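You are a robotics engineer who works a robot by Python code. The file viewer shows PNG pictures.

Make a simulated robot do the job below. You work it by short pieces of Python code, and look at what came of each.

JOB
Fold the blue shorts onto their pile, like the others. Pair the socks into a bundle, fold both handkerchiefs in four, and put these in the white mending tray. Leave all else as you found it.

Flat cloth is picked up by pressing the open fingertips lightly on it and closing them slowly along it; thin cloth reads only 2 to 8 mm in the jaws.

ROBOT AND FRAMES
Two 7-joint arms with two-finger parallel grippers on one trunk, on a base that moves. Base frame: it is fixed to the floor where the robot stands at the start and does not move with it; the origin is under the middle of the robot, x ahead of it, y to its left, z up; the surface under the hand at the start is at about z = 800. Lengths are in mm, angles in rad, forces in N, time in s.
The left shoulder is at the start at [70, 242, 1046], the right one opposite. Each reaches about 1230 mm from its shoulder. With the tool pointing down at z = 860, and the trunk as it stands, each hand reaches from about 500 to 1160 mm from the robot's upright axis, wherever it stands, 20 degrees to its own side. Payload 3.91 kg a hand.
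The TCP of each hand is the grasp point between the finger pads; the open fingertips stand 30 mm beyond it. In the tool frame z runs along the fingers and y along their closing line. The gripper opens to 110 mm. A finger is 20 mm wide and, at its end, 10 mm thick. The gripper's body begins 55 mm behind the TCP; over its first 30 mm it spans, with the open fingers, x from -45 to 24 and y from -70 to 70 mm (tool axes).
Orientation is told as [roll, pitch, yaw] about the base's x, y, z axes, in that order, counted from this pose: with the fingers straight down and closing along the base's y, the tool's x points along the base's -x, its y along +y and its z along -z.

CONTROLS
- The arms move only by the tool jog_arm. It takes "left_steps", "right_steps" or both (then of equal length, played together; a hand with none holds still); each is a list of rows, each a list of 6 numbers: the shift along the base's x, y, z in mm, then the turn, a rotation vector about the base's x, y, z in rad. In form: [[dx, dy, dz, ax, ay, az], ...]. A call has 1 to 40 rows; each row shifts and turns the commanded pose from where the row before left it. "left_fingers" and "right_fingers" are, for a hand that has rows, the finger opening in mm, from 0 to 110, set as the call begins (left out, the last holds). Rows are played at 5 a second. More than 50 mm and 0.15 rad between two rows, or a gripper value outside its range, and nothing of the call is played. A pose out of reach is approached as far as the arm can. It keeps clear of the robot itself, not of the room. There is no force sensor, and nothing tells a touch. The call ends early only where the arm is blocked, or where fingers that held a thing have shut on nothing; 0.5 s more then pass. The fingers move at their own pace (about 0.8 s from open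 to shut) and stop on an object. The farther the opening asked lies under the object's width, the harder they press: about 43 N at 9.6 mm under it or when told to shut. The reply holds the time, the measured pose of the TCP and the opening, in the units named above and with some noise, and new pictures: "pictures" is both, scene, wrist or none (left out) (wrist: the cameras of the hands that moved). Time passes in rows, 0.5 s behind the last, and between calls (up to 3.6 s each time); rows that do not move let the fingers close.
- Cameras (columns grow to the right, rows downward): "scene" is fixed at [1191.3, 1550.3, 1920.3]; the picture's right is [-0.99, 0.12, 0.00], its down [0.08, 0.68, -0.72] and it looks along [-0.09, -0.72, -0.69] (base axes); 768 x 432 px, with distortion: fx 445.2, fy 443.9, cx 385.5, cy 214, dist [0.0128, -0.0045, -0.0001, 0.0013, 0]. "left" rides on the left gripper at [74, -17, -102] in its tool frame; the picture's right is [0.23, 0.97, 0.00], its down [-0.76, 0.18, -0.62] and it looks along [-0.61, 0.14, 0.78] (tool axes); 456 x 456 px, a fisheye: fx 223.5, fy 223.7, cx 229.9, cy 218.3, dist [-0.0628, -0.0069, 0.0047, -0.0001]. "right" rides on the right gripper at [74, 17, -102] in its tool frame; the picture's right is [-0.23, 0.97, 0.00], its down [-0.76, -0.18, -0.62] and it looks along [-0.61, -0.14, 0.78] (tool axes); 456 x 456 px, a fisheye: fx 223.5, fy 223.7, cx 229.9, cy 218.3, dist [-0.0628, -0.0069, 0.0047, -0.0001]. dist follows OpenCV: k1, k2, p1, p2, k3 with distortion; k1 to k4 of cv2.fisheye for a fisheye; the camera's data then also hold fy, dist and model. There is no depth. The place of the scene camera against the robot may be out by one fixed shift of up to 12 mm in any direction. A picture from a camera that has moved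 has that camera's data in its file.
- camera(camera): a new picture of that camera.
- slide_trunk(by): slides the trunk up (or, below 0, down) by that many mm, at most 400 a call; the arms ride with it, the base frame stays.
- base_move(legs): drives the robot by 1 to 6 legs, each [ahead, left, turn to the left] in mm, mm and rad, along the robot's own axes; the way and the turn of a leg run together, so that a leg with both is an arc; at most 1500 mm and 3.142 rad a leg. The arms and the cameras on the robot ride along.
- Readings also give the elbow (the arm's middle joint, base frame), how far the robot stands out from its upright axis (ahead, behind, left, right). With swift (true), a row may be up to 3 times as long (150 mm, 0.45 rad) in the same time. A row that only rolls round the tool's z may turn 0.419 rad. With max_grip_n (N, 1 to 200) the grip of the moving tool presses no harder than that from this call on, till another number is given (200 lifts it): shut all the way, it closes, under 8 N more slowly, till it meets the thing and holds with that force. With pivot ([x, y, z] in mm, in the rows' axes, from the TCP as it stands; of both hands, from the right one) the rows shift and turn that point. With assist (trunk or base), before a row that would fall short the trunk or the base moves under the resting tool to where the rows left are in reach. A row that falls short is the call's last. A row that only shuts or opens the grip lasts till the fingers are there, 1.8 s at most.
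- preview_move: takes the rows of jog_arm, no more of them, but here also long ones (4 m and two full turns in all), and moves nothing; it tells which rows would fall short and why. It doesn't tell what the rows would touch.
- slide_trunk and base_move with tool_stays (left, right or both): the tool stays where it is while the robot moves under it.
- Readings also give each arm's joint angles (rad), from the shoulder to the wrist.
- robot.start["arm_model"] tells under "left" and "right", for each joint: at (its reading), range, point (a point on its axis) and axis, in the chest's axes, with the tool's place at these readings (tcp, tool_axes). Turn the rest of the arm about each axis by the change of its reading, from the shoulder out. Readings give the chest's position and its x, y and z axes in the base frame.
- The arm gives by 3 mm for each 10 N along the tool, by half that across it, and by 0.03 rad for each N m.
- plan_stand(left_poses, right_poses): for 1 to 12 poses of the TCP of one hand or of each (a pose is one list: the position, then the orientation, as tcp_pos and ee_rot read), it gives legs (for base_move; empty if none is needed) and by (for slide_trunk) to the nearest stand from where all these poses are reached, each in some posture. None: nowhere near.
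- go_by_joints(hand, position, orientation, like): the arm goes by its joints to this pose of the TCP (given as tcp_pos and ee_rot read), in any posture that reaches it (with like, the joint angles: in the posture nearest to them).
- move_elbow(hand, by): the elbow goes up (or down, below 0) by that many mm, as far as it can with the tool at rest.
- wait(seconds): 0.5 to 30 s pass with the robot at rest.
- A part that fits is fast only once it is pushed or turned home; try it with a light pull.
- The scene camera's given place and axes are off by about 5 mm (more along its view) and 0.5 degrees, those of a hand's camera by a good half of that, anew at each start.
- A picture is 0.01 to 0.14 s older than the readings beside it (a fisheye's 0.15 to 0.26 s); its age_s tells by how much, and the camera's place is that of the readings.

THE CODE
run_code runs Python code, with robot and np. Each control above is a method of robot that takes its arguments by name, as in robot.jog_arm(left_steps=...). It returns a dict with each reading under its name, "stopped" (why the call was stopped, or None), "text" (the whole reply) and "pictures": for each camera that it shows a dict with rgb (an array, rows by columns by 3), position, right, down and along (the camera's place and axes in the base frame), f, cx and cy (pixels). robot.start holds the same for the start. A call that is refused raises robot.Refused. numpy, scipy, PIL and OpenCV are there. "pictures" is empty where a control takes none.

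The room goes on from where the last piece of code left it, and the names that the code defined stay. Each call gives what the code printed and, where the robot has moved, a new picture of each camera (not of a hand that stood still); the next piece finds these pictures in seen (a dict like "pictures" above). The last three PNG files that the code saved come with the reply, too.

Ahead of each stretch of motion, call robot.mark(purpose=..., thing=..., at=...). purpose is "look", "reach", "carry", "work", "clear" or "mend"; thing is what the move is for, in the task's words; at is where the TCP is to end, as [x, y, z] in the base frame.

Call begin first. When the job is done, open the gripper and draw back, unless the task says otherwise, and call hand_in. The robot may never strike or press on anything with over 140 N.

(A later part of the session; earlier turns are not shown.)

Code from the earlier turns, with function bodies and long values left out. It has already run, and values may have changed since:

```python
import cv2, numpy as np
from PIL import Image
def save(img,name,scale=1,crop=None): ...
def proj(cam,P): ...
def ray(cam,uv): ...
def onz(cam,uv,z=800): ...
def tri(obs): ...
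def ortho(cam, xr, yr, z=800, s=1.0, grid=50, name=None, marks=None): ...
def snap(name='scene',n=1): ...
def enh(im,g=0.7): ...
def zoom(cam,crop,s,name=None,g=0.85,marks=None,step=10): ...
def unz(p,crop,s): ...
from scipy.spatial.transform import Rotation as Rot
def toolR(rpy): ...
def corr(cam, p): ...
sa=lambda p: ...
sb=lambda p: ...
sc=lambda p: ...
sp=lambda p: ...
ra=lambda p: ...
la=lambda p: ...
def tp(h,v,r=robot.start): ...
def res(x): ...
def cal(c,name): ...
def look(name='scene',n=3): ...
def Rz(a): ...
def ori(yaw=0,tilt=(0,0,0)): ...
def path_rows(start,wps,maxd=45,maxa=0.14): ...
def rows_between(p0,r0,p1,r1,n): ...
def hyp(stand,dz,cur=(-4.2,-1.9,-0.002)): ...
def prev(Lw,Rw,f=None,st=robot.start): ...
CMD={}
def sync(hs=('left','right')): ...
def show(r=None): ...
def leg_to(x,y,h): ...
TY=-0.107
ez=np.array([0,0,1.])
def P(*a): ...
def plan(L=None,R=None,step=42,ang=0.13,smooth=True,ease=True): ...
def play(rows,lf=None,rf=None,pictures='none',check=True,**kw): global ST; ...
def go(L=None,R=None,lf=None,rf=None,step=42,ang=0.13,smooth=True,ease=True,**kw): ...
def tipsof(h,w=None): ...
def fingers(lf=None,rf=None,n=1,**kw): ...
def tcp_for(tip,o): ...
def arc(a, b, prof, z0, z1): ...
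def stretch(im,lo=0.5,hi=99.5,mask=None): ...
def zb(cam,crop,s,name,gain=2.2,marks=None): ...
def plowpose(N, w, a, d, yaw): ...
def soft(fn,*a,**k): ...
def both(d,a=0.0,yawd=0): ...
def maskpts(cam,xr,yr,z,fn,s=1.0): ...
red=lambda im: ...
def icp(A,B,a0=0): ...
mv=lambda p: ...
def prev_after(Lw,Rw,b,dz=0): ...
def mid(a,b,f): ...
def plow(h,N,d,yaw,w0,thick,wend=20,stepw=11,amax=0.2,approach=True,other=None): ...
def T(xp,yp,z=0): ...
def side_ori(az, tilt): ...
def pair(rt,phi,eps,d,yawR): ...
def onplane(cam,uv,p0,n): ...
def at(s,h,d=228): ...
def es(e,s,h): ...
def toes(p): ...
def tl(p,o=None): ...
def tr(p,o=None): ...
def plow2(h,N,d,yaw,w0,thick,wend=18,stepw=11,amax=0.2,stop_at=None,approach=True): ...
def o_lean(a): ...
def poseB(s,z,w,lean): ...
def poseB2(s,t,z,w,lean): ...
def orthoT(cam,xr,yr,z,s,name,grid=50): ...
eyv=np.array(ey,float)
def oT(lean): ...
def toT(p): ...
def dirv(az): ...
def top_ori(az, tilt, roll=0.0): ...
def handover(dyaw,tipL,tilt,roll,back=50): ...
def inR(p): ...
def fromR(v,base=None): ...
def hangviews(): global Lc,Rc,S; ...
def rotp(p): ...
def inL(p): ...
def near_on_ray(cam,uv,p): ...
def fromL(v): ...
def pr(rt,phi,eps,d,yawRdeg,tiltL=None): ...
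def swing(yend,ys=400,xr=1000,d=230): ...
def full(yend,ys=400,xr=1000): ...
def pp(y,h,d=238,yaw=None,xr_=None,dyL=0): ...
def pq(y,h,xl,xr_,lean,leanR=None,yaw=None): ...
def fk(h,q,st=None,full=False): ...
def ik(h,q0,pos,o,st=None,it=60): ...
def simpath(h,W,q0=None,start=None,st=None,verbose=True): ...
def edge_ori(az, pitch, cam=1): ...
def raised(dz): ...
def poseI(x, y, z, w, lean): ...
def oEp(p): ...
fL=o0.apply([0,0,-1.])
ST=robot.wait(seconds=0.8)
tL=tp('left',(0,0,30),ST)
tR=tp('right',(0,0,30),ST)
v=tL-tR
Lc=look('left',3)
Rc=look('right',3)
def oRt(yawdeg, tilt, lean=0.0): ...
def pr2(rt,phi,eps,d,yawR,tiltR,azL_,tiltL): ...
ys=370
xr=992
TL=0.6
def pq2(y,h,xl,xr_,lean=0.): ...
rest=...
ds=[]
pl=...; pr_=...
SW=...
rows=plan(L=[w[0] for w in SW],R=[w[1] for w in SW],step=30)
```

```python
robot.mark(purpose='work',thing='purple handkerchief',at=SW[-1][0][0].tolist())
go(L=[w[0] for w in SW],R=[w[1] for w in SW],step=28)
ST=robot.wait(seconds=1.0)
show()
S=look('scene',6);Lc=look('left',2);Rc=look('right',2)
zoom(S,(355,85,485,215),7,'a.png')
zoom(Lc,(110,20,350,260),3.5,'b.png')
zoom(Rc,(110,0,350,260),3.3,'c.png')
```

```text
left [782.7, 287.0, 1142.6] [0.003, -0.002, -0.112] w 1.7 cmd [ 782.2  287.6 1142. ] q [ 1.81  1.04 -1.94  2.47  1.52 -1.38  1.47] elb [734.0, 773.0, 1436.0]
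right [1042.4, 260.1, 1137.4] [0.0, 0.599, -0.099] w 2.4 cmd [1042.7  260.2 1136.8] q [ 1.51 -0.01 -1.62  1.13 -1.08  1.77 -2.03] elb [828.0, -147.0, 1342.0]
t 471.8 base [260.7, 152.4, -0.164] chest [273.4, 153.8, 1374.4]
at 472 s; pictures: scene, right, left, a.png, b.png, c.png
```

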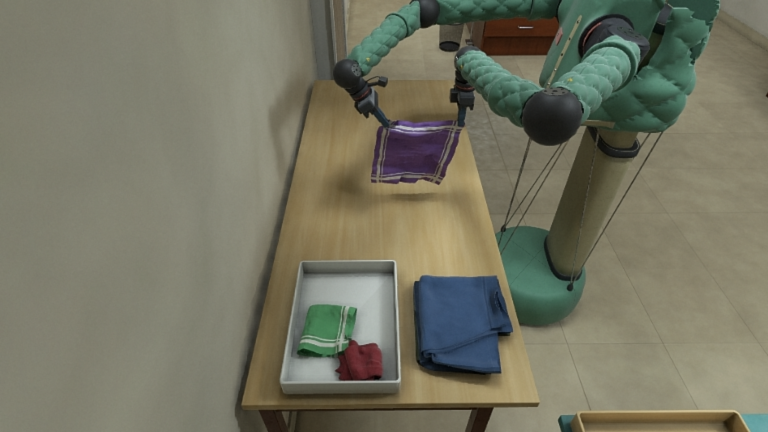

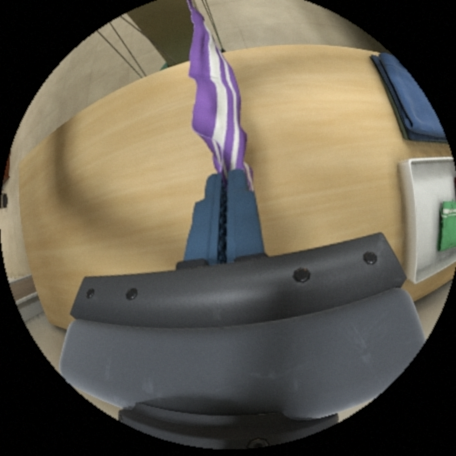

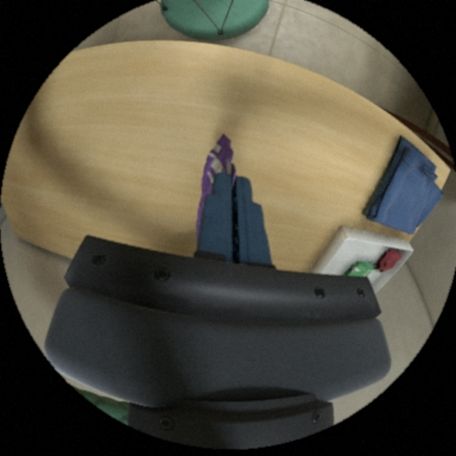

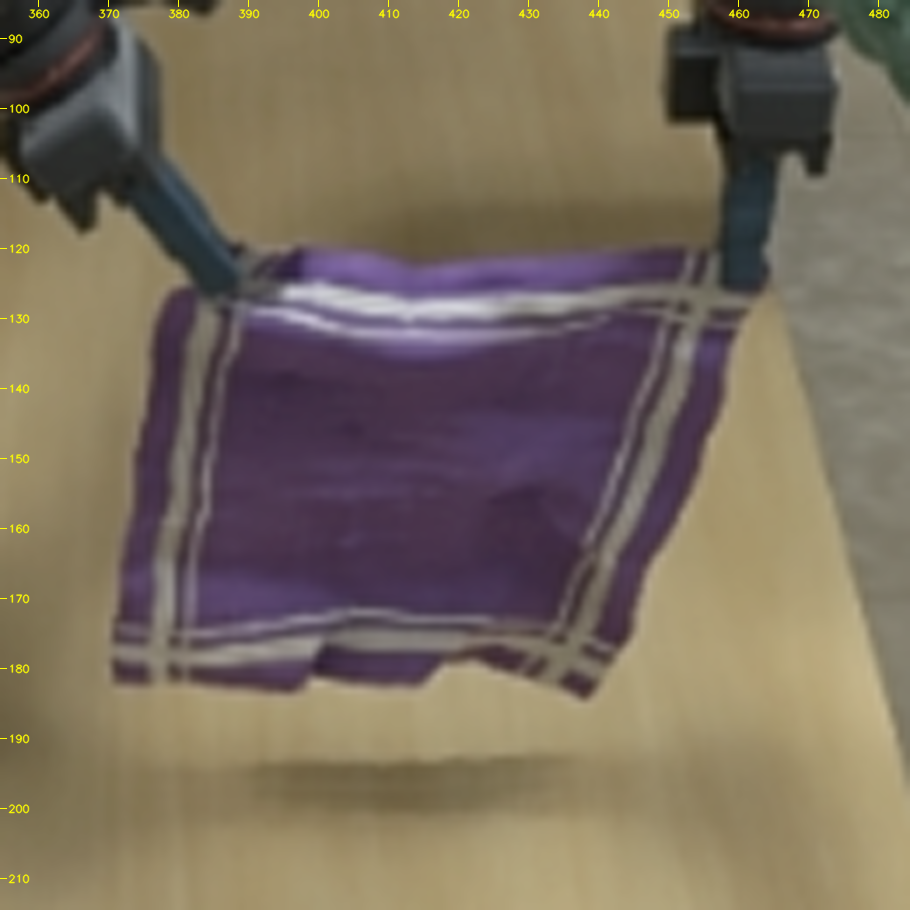

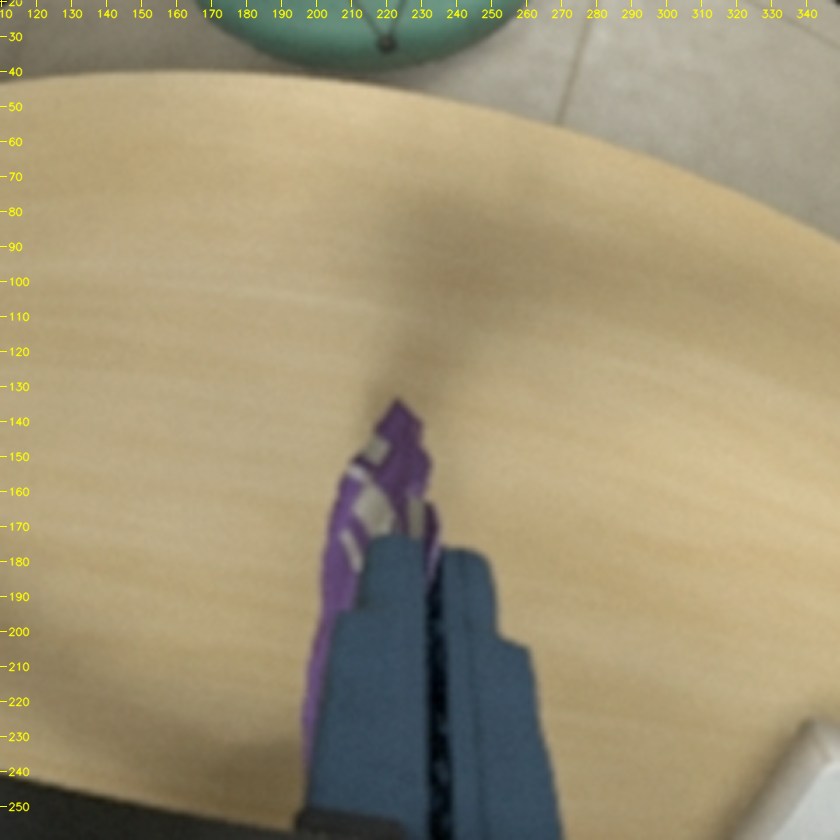

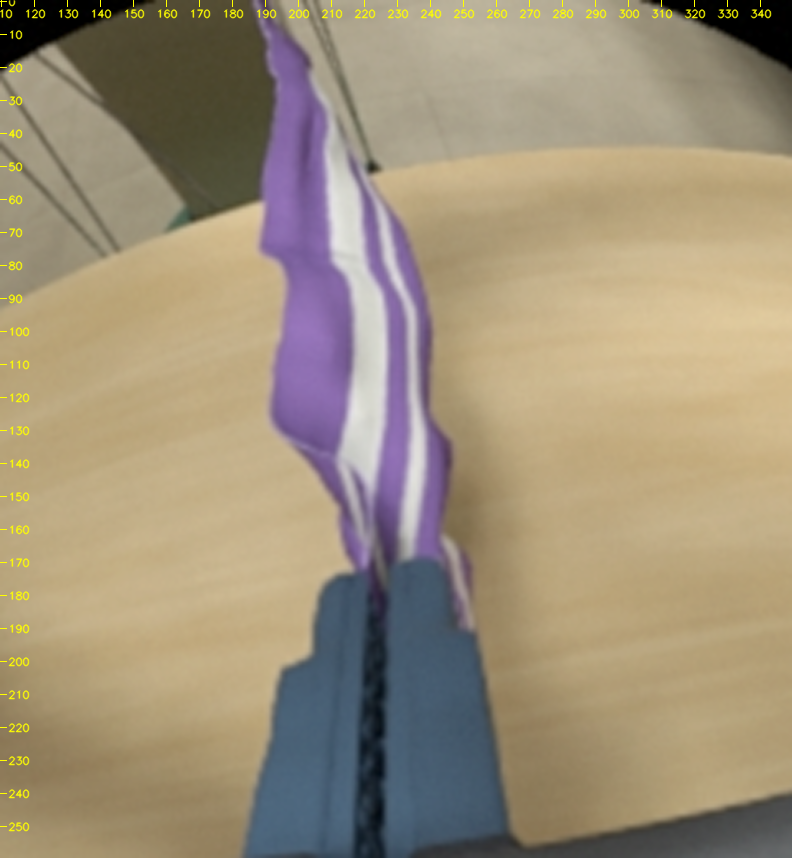

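```python
def ony(cam,uv,y):
    d=ray(cam,uv)[0];o=cam['position'];t=(y-o@eyv)/(d@eyv);return o+d*t
for nm,uv in [('BL corner',(370.5,182)),('BL cross',(377.5,177.5)),('BR corner',(438.8,184)),('BR cross',(435.5,178.5)),('TL cross',(386,127)),('TR cross',(454.5,127)),('top mid',(415,122)),('bottom mid',(407,182.5)),('left edge',(377,131)),('right edge',(462,127))]:
    print(nm,toT(ony(S,uv,370)))
```

```text
BL corner [1053.  370.  867.]
BL cross [1027.  370.  888.]
BR corner [796. 370. 854.]
BR cross [811. 370. 881.]
TL cross [ 996.  370. 1105.]
TR cross [ 764.  370. 1103.]
top mid [ 899.  370. 1124.]
bottom mid [916. 370. 863.]
left edge [1026.  370. 1090.]
right edge [ 739.  370. 1103.]
at 472 s; pictures: none, as the robot has not moved
```

```python
Ws=[pq2(ys-8,262,xr-247,xr),pq2(ys-50,225,xr-245,xr+2),pq2(ys-155,145,xr-238,xr+9),pq2(ys-245,92,xr-232,xr+15)]
robot.mark(purpose='work',thing='purple handkerchief',at=Ws[-1][0][0].tolist())
go(L=[w[0] for w in Ws],R=[w[1] for w in Ws],step=26)
show()
S=look('scene',6);Lc=look('left',2);Rc=look('right',2)
orthoT(S,(700,1120),(0,450),801,2.1,'a.png')
orthoT(Lc,(700,1120),(0,450),801,2.1,'b.png')
orthoT(Rc,(700,1120),(0,450),801,2.1,'c.png')
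```

```text
left [769.2, 43.5, 923.5] [0.003, -0.002, -0.112] w 1.7 cmd [769.   43.1 922. ] q [ 1.44  0.44 -1.99  2.12  1.19 -1.24  1.83] elb [891.0, 494.0, 1295.0]
right [1030.9, 14.9, 917.4] [0.0, 0.599, -0.099] w 2.4 cmd [1031.4   15.   916.8] q [ 1.34  0.31 -1.77  1.23 -1.24  1.63 -2.3 ] elb [773.0, -309.0, 1248.0]
t 475.9 base [260.7, 152.3, -0.166] chest [274.0, 148.5, 1374.8]
at 476 s; pictures: scene, right, left, a.png, b.png, c.png
```

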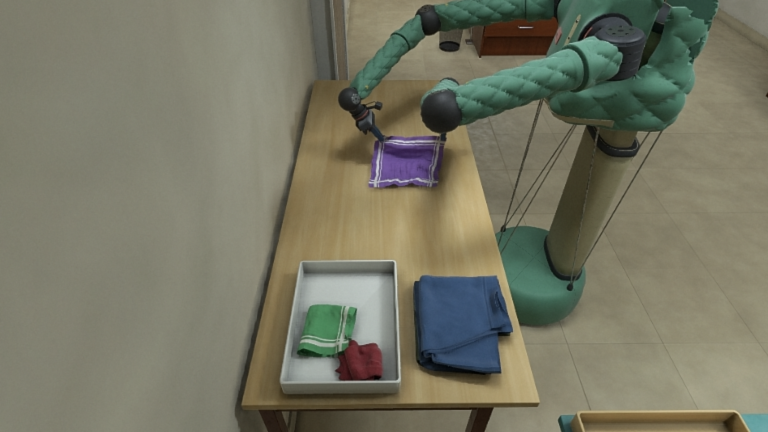

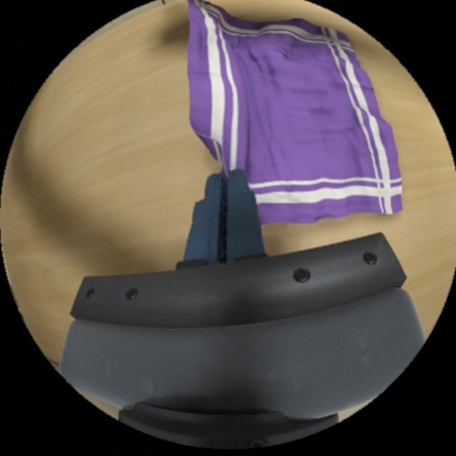

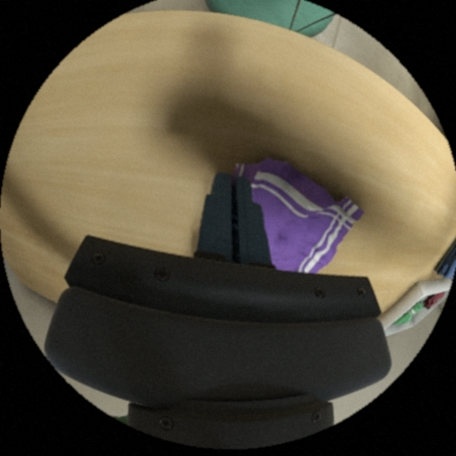

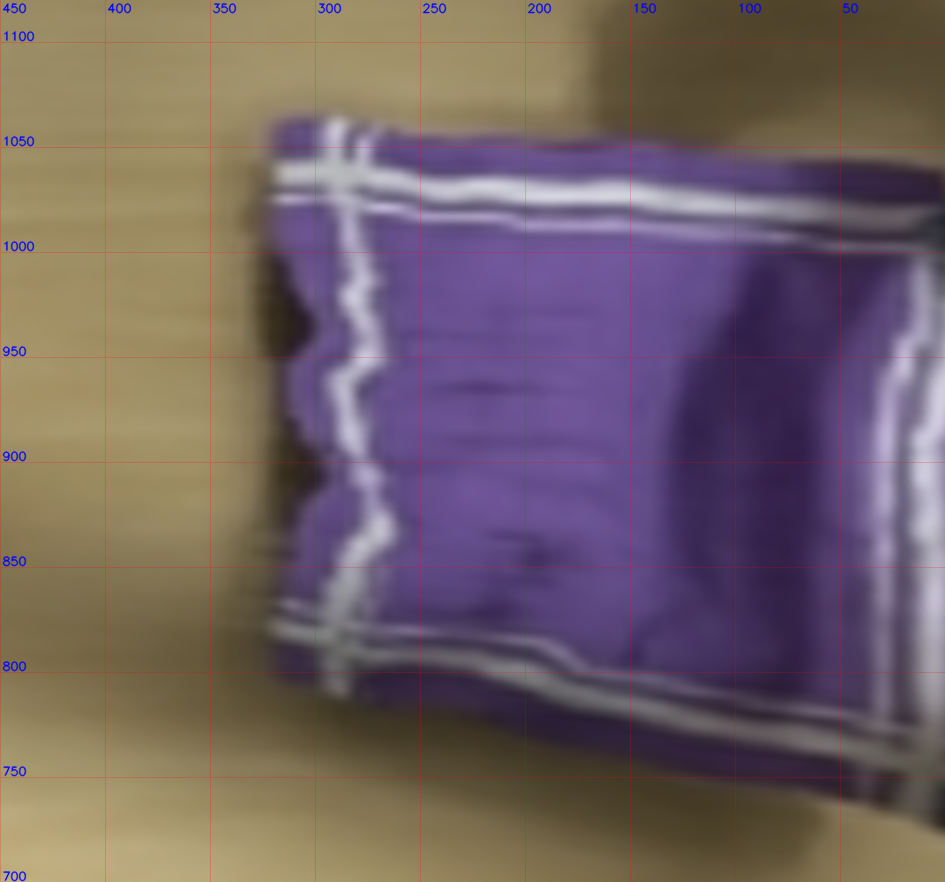

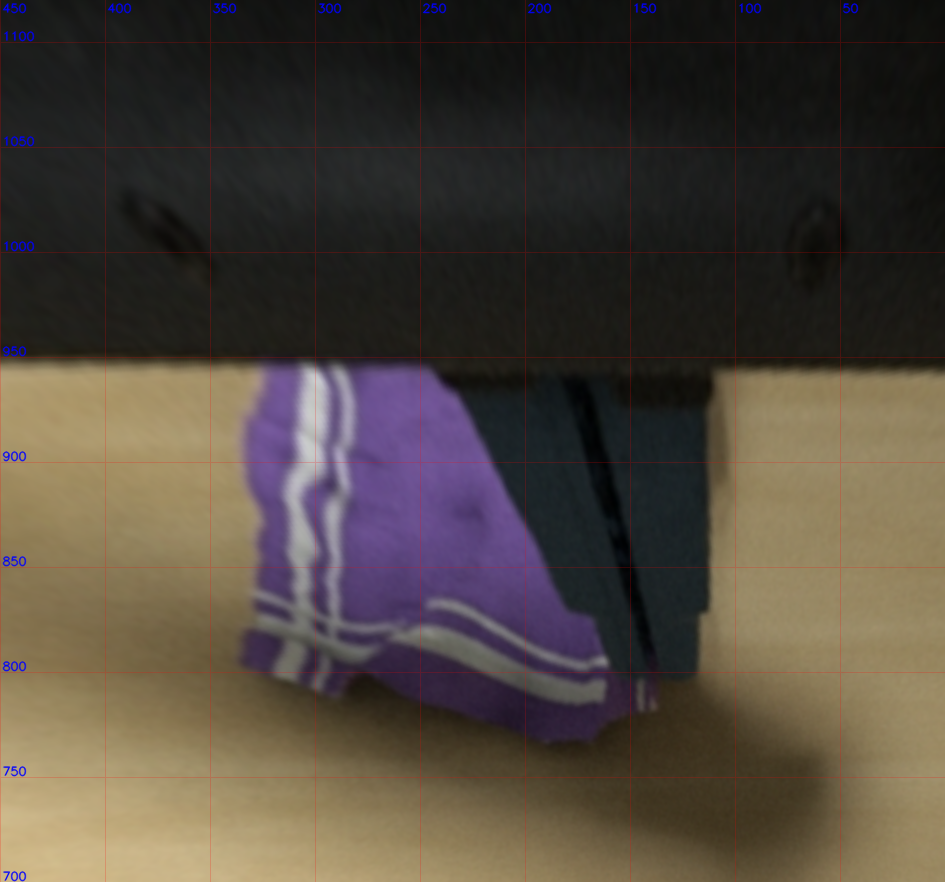

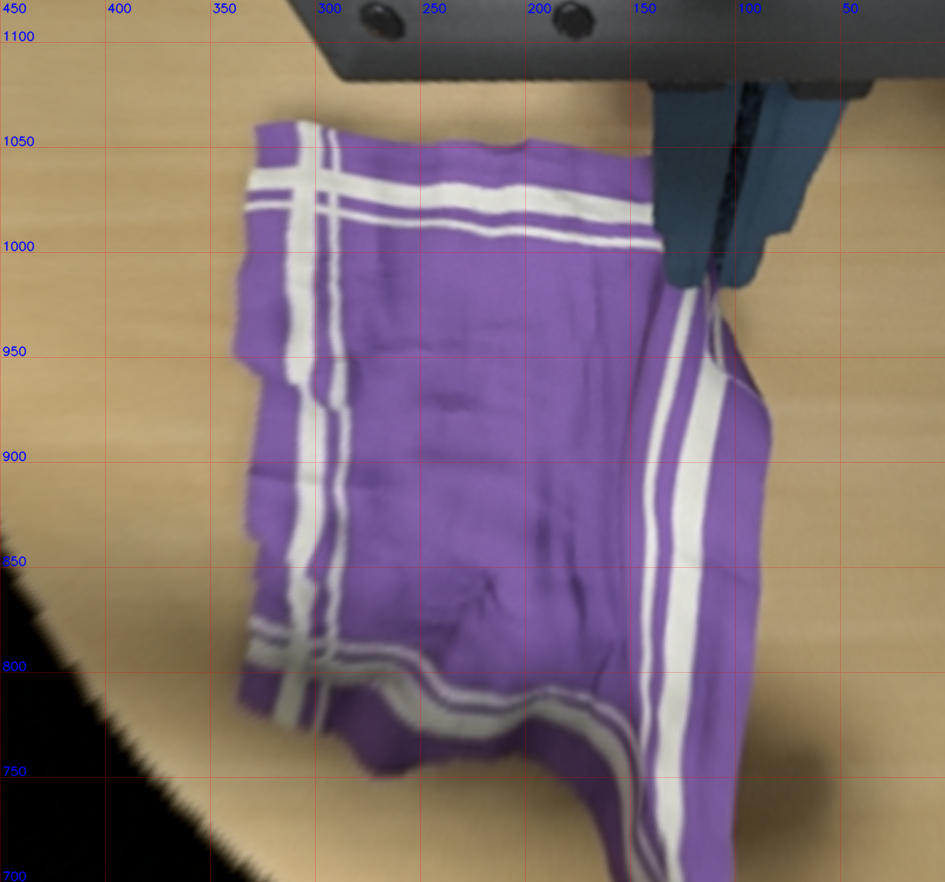

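```python
def pq3(yl,yr,h,xl,xr_,lean=0.,leanR=None):
    return tl(T(xl,yl,800+h),ori(TY,lean*np.cross(ez,eyv))),tr(T(xr_,yr,800+h),oRt(-6,TL,lean if leanR is None else leanR))
Ws=[pq3(172,170,108,767,1014,0.08,0.05),pq3(235,230,92,774,1021,0.2,0.15),pq3(286,280,48,779,1026,0.35,0.28),pq3(305,299,20,780,1027,0.4,0.32)]
robot.mark(purpose='work',thing='purple handkerchief',at=Ws[-1][0][0].tolist())
go(L=[w[0] for w in Ws],R=[w[1] for w in Ws],step=24)
show()
S=look('scene',6);Lc=look('left',2);Rc=look('right',2)
orthoT(S,(720,1120),(100,420),801,2.3,'a.png')
orthoT(Lc,(720,1120),(100,420),801,2.3,'b.png')
orthoT(Rc,(720,1120),(100,420),801,2.3,'c.png')
```

```text
left [808.6, 232.3, 849.5] [-0.394, 0.002, -0.108] w 1.7 cmd [809.4 231.6 847.6] q [ 1.32  0.94 -2.06  2.15  1.09 -0.72  1.39] elb [760.0, 738.0, 1274.0]
right [1069.5, 194.6, 844.8] [-0.384, 0.564, -0.314] w 2.4 cmd [1070.7  193.6  843.5] q [ 1.25 -0.19 -1.89  0.63 -1.33  1.79 -2.25] elb [798.0, -42.0, 1199.0]
t 479.4 base [260.7, 152.4, -0.164] chest [273.7, 154.3, 1374.9]
at 479 s; pictures: scene, right, left, a.png, b.png, c.png
```

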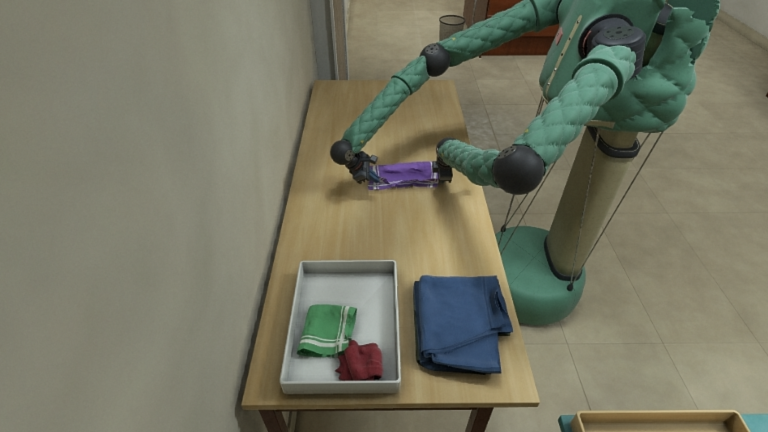

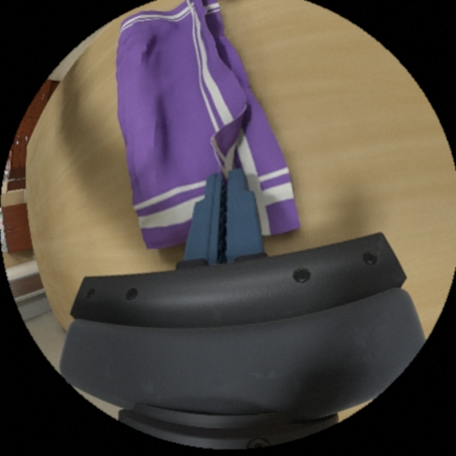

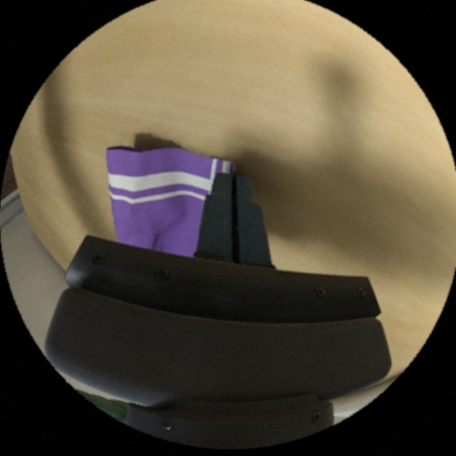

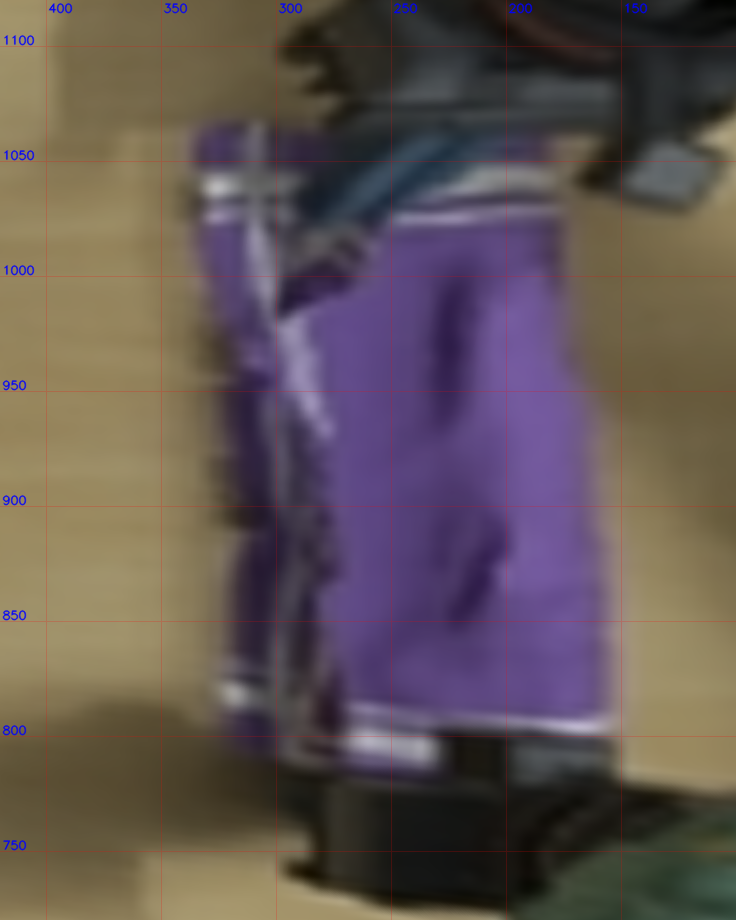

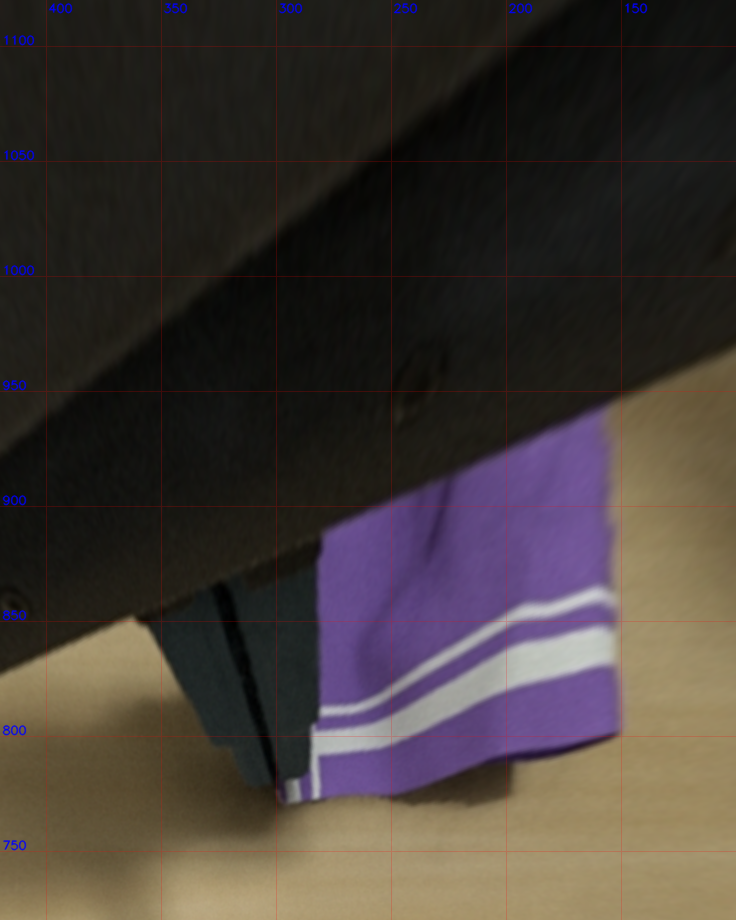

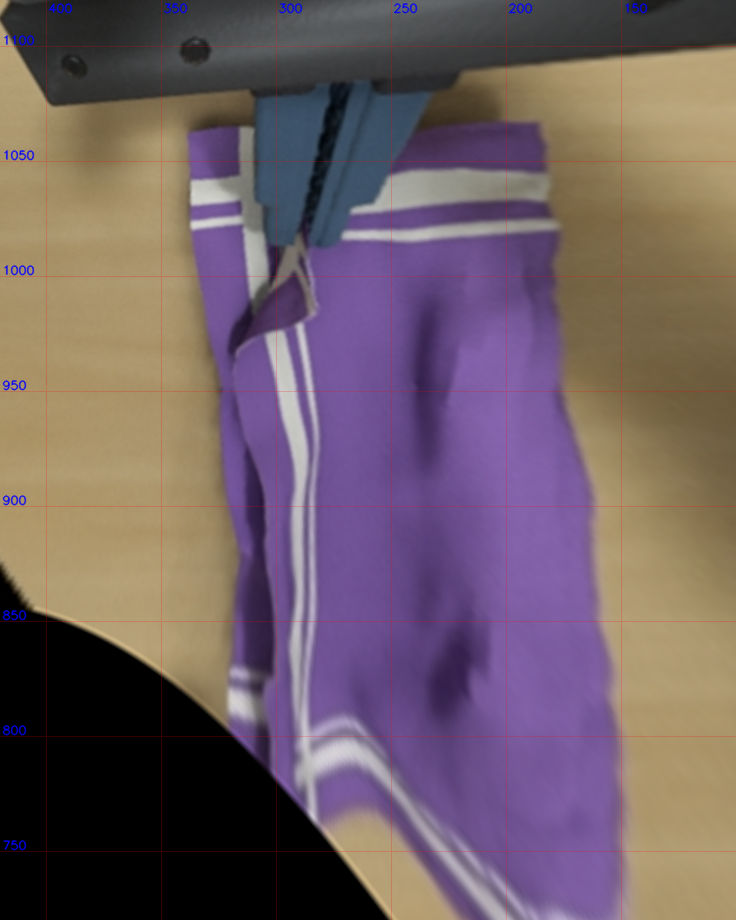

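```python
import inspect
show()
```

```text
left [808.6, 232.3, 849.5] [-0.394, 0.002, -0.108] w 1.7 cmd [809.4 231.6 847.6] q [ 1.32  0.94 -2.06  2.15  1.09 -0.72  1.39] elb [760.0, 738.0, 1274.0]
right [1069.5, 194.6, 844.8] [-0.384, 0.564, -0.314] w 2.4 cmd [1070.7  193.6  843.5] q [ 1.25 -0.19 -1.89  0.63 -1.33  1.79 -2.25] elb [798.0, -42.0, 1199.0]
t 479.4 base [260.7, 152.4, -0.164] chest [273.7, 154.3, 1374.9]
at 479 s; pictures: none, as the robot has not moved
```

```python
cs=look('scene',4)
orthoT(cs,(600,1300),(50,700),801,1.4,'o.png')
cl=look('left',2); cr=look('right',2)
im=np.hstack([cl['rgb'],cr['rgb']])
Image.fromarray(cv2.resize(im,None,fx=1.8,fy=1.8,interpolation=cv2.INTER_CUBIC)).save('w.png')
Image.fromarray(cv2.resize(cs['rgb'],None,fx=1.8,fy=1.8,interpolation=cv2.INTER_CUBIC)).save('s.png')
```

```text
at 479 s; pictures: o.png, w.png, s.png
```

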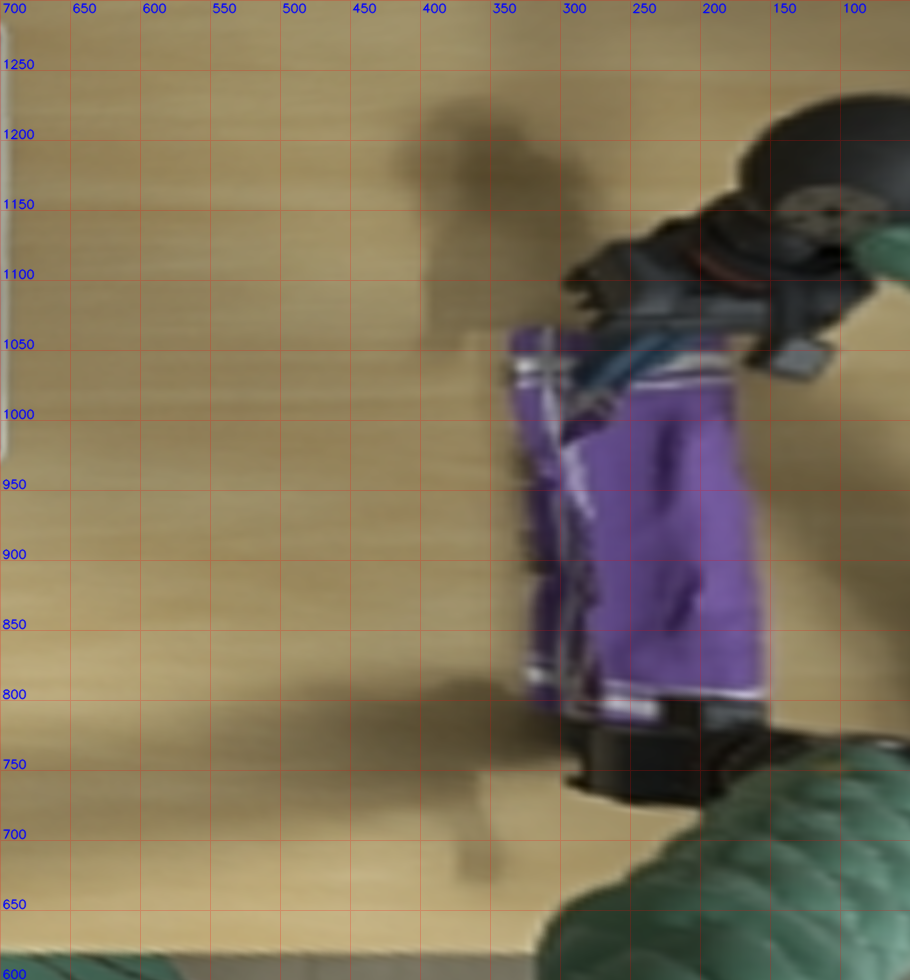

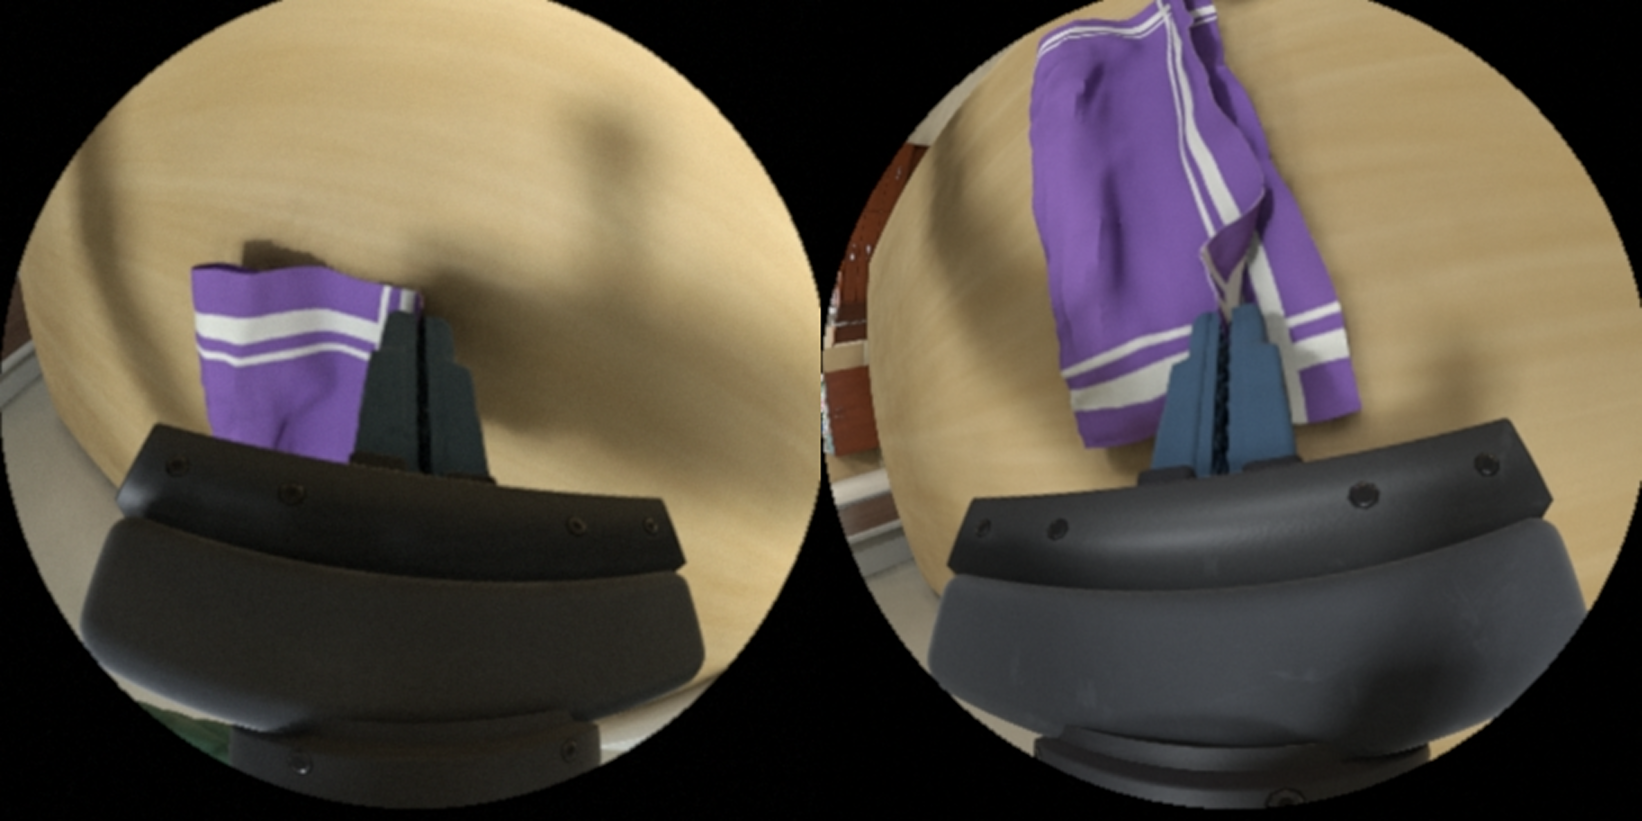

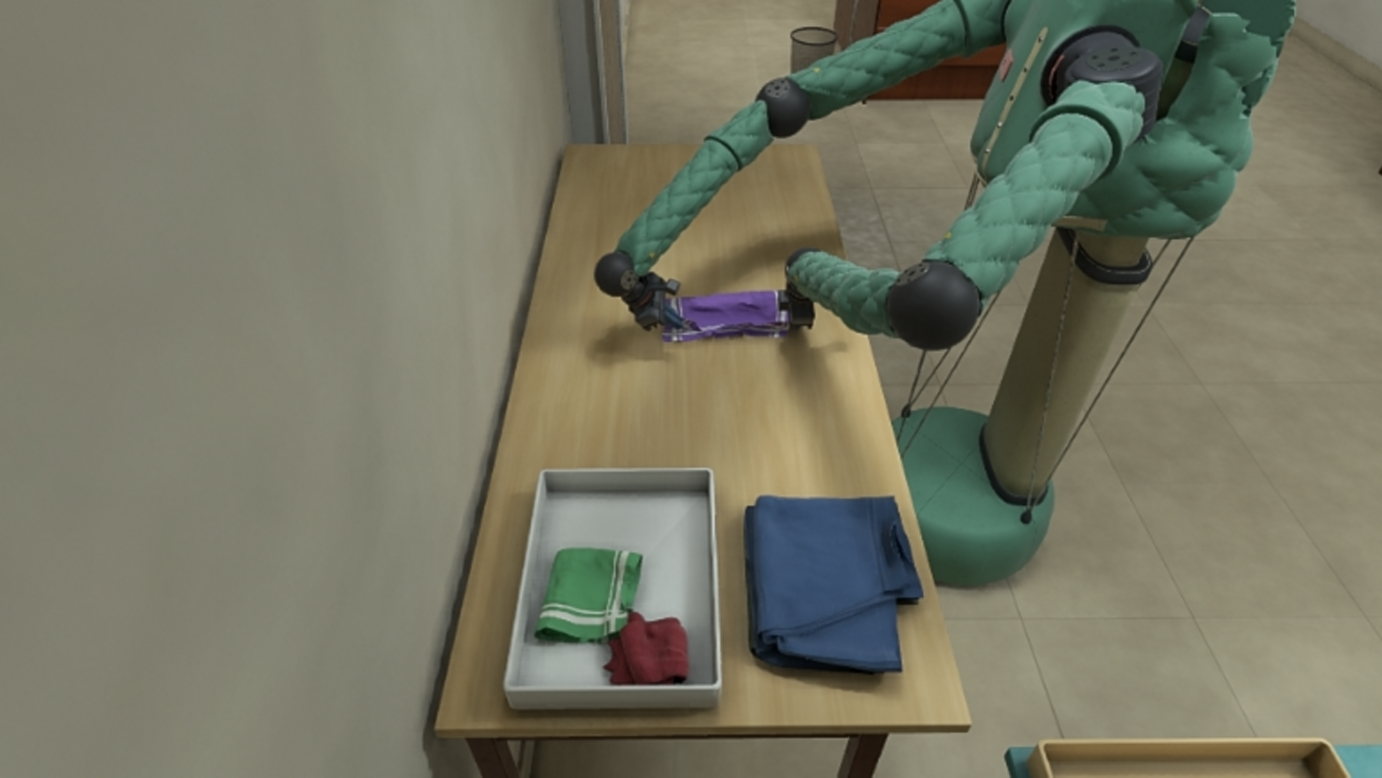

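```python
orthoT(cr,(720,1120),(120,420),801,2.4,'o1.png',grid=25)
orthoT(cl,(700,950),(120,420),820,2.4,'o2.png',grid=25)
zoom_ok=True
Image.fromarray(cv2.resize(cr['rgb'][0:280,90:330],None,fx=4,fy=4,interpolation=cv2.INTER_CUBIC)).save('z.png')
```

```text
at 479 s; pictures: o1.png, o2.png, z.png
```

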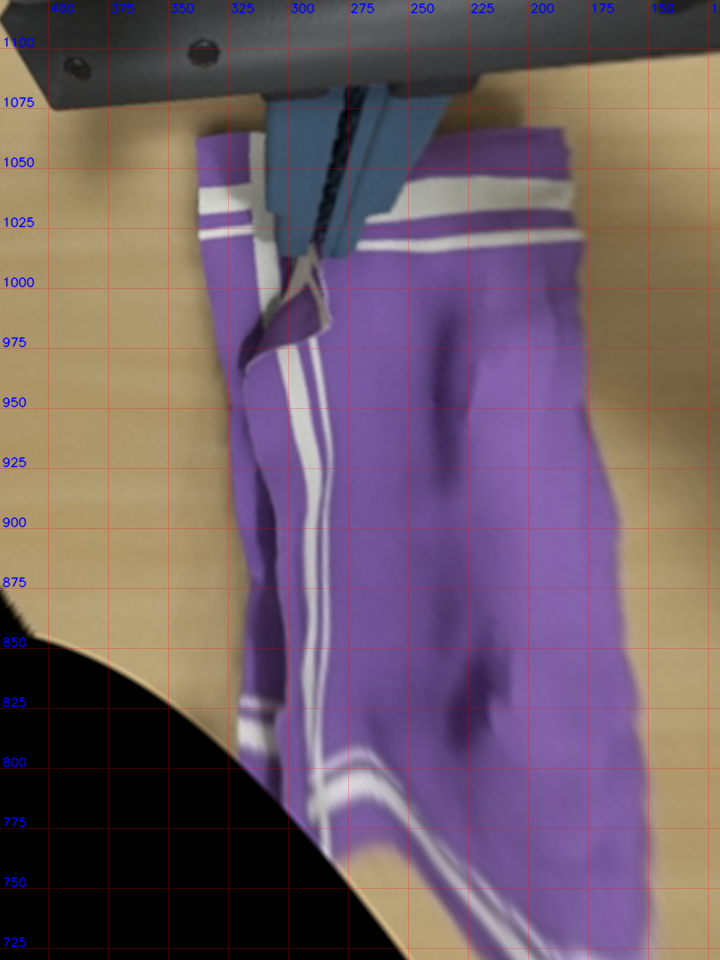

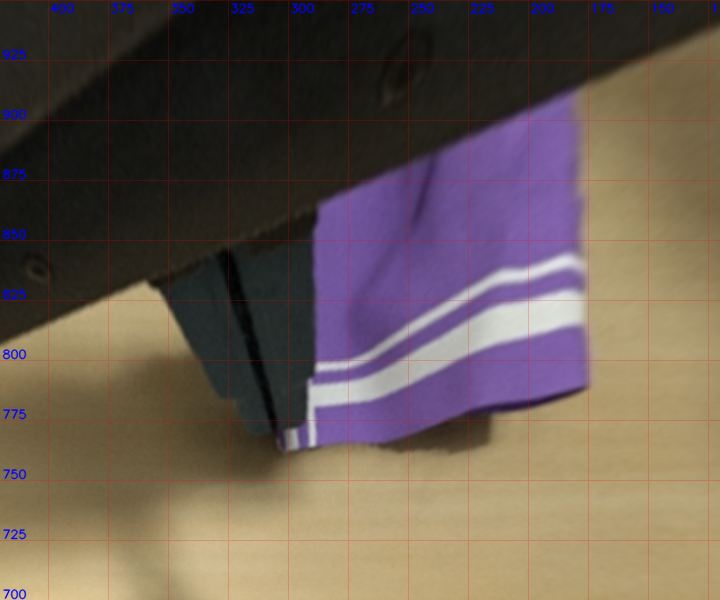

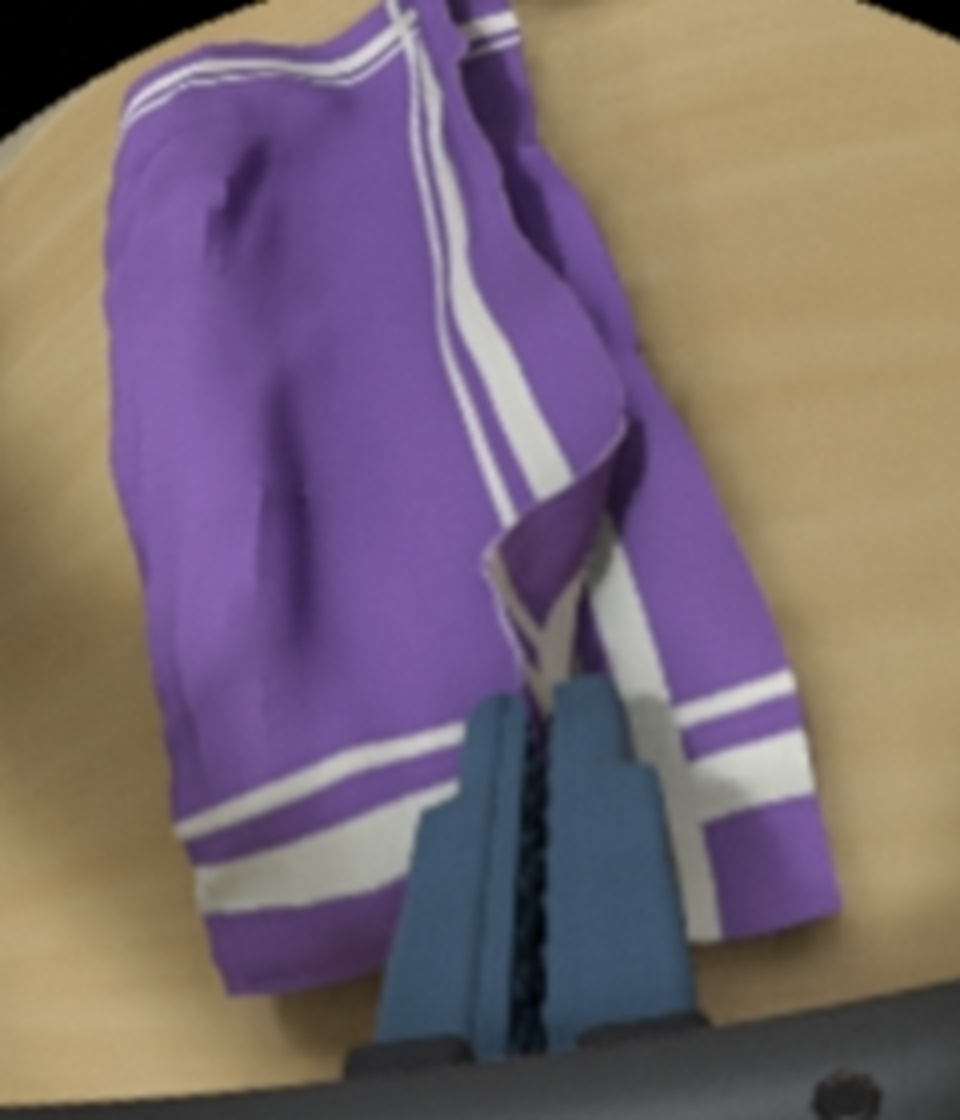

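```python
robot.mark(purpose='work',thing='purple handkerchief',at=T(802,309,836).tolist())
a=pq3(308,308,15,796,1033,0.4,0.32); b=pq3(309,313,8,802,1035,0.4,0.32)
go([a[0],b[0]],[a[1],b[1]],step=10)
show()
cs=look('scene',4)
orthoT(cs,(700,1150),(100,450),801,2.2,'o.png',grid=25)
cl=look('left',2); cr=look('right',2)
im=np.hstack([cl['rgb'],cr['rgb']])
Image.fromarray(cv2.resize(im,None,fx=1.8,fy=1.8,interpolation=cv2.INTER_CUBIC)).save('w.png')
orthoT(cr,(720,1120),(120,420),803,2.4,'o1.png',grid=25)
```

```text
left [830.9, 233.8, 837.5] [-0.394, 0.002, -0.11] w 1.7 cmd [831.7 233.2 835.6] q [ 1.32  0.92 -2.06  2.09  1.14 -0.7   1.33] elb [765.0, 731.0, 1271.0]
right [1079.2, 207.6, 832.9] [-0.386, 0.569, -0.316] w 2.4 cmd [1080.2  206.6  831.5] q [ 1.22 -0.28 -1.9   0.46 -1.34  1.8  -2.33] elb [787.0, 4.0, 1187.0]
t 480.5 base [260.7, 152.3, -0.166] chest [273.6, 155.1, 1374.9]
at 481 s; pictures: scene, right, left, o.png, w.png, o1.png
```

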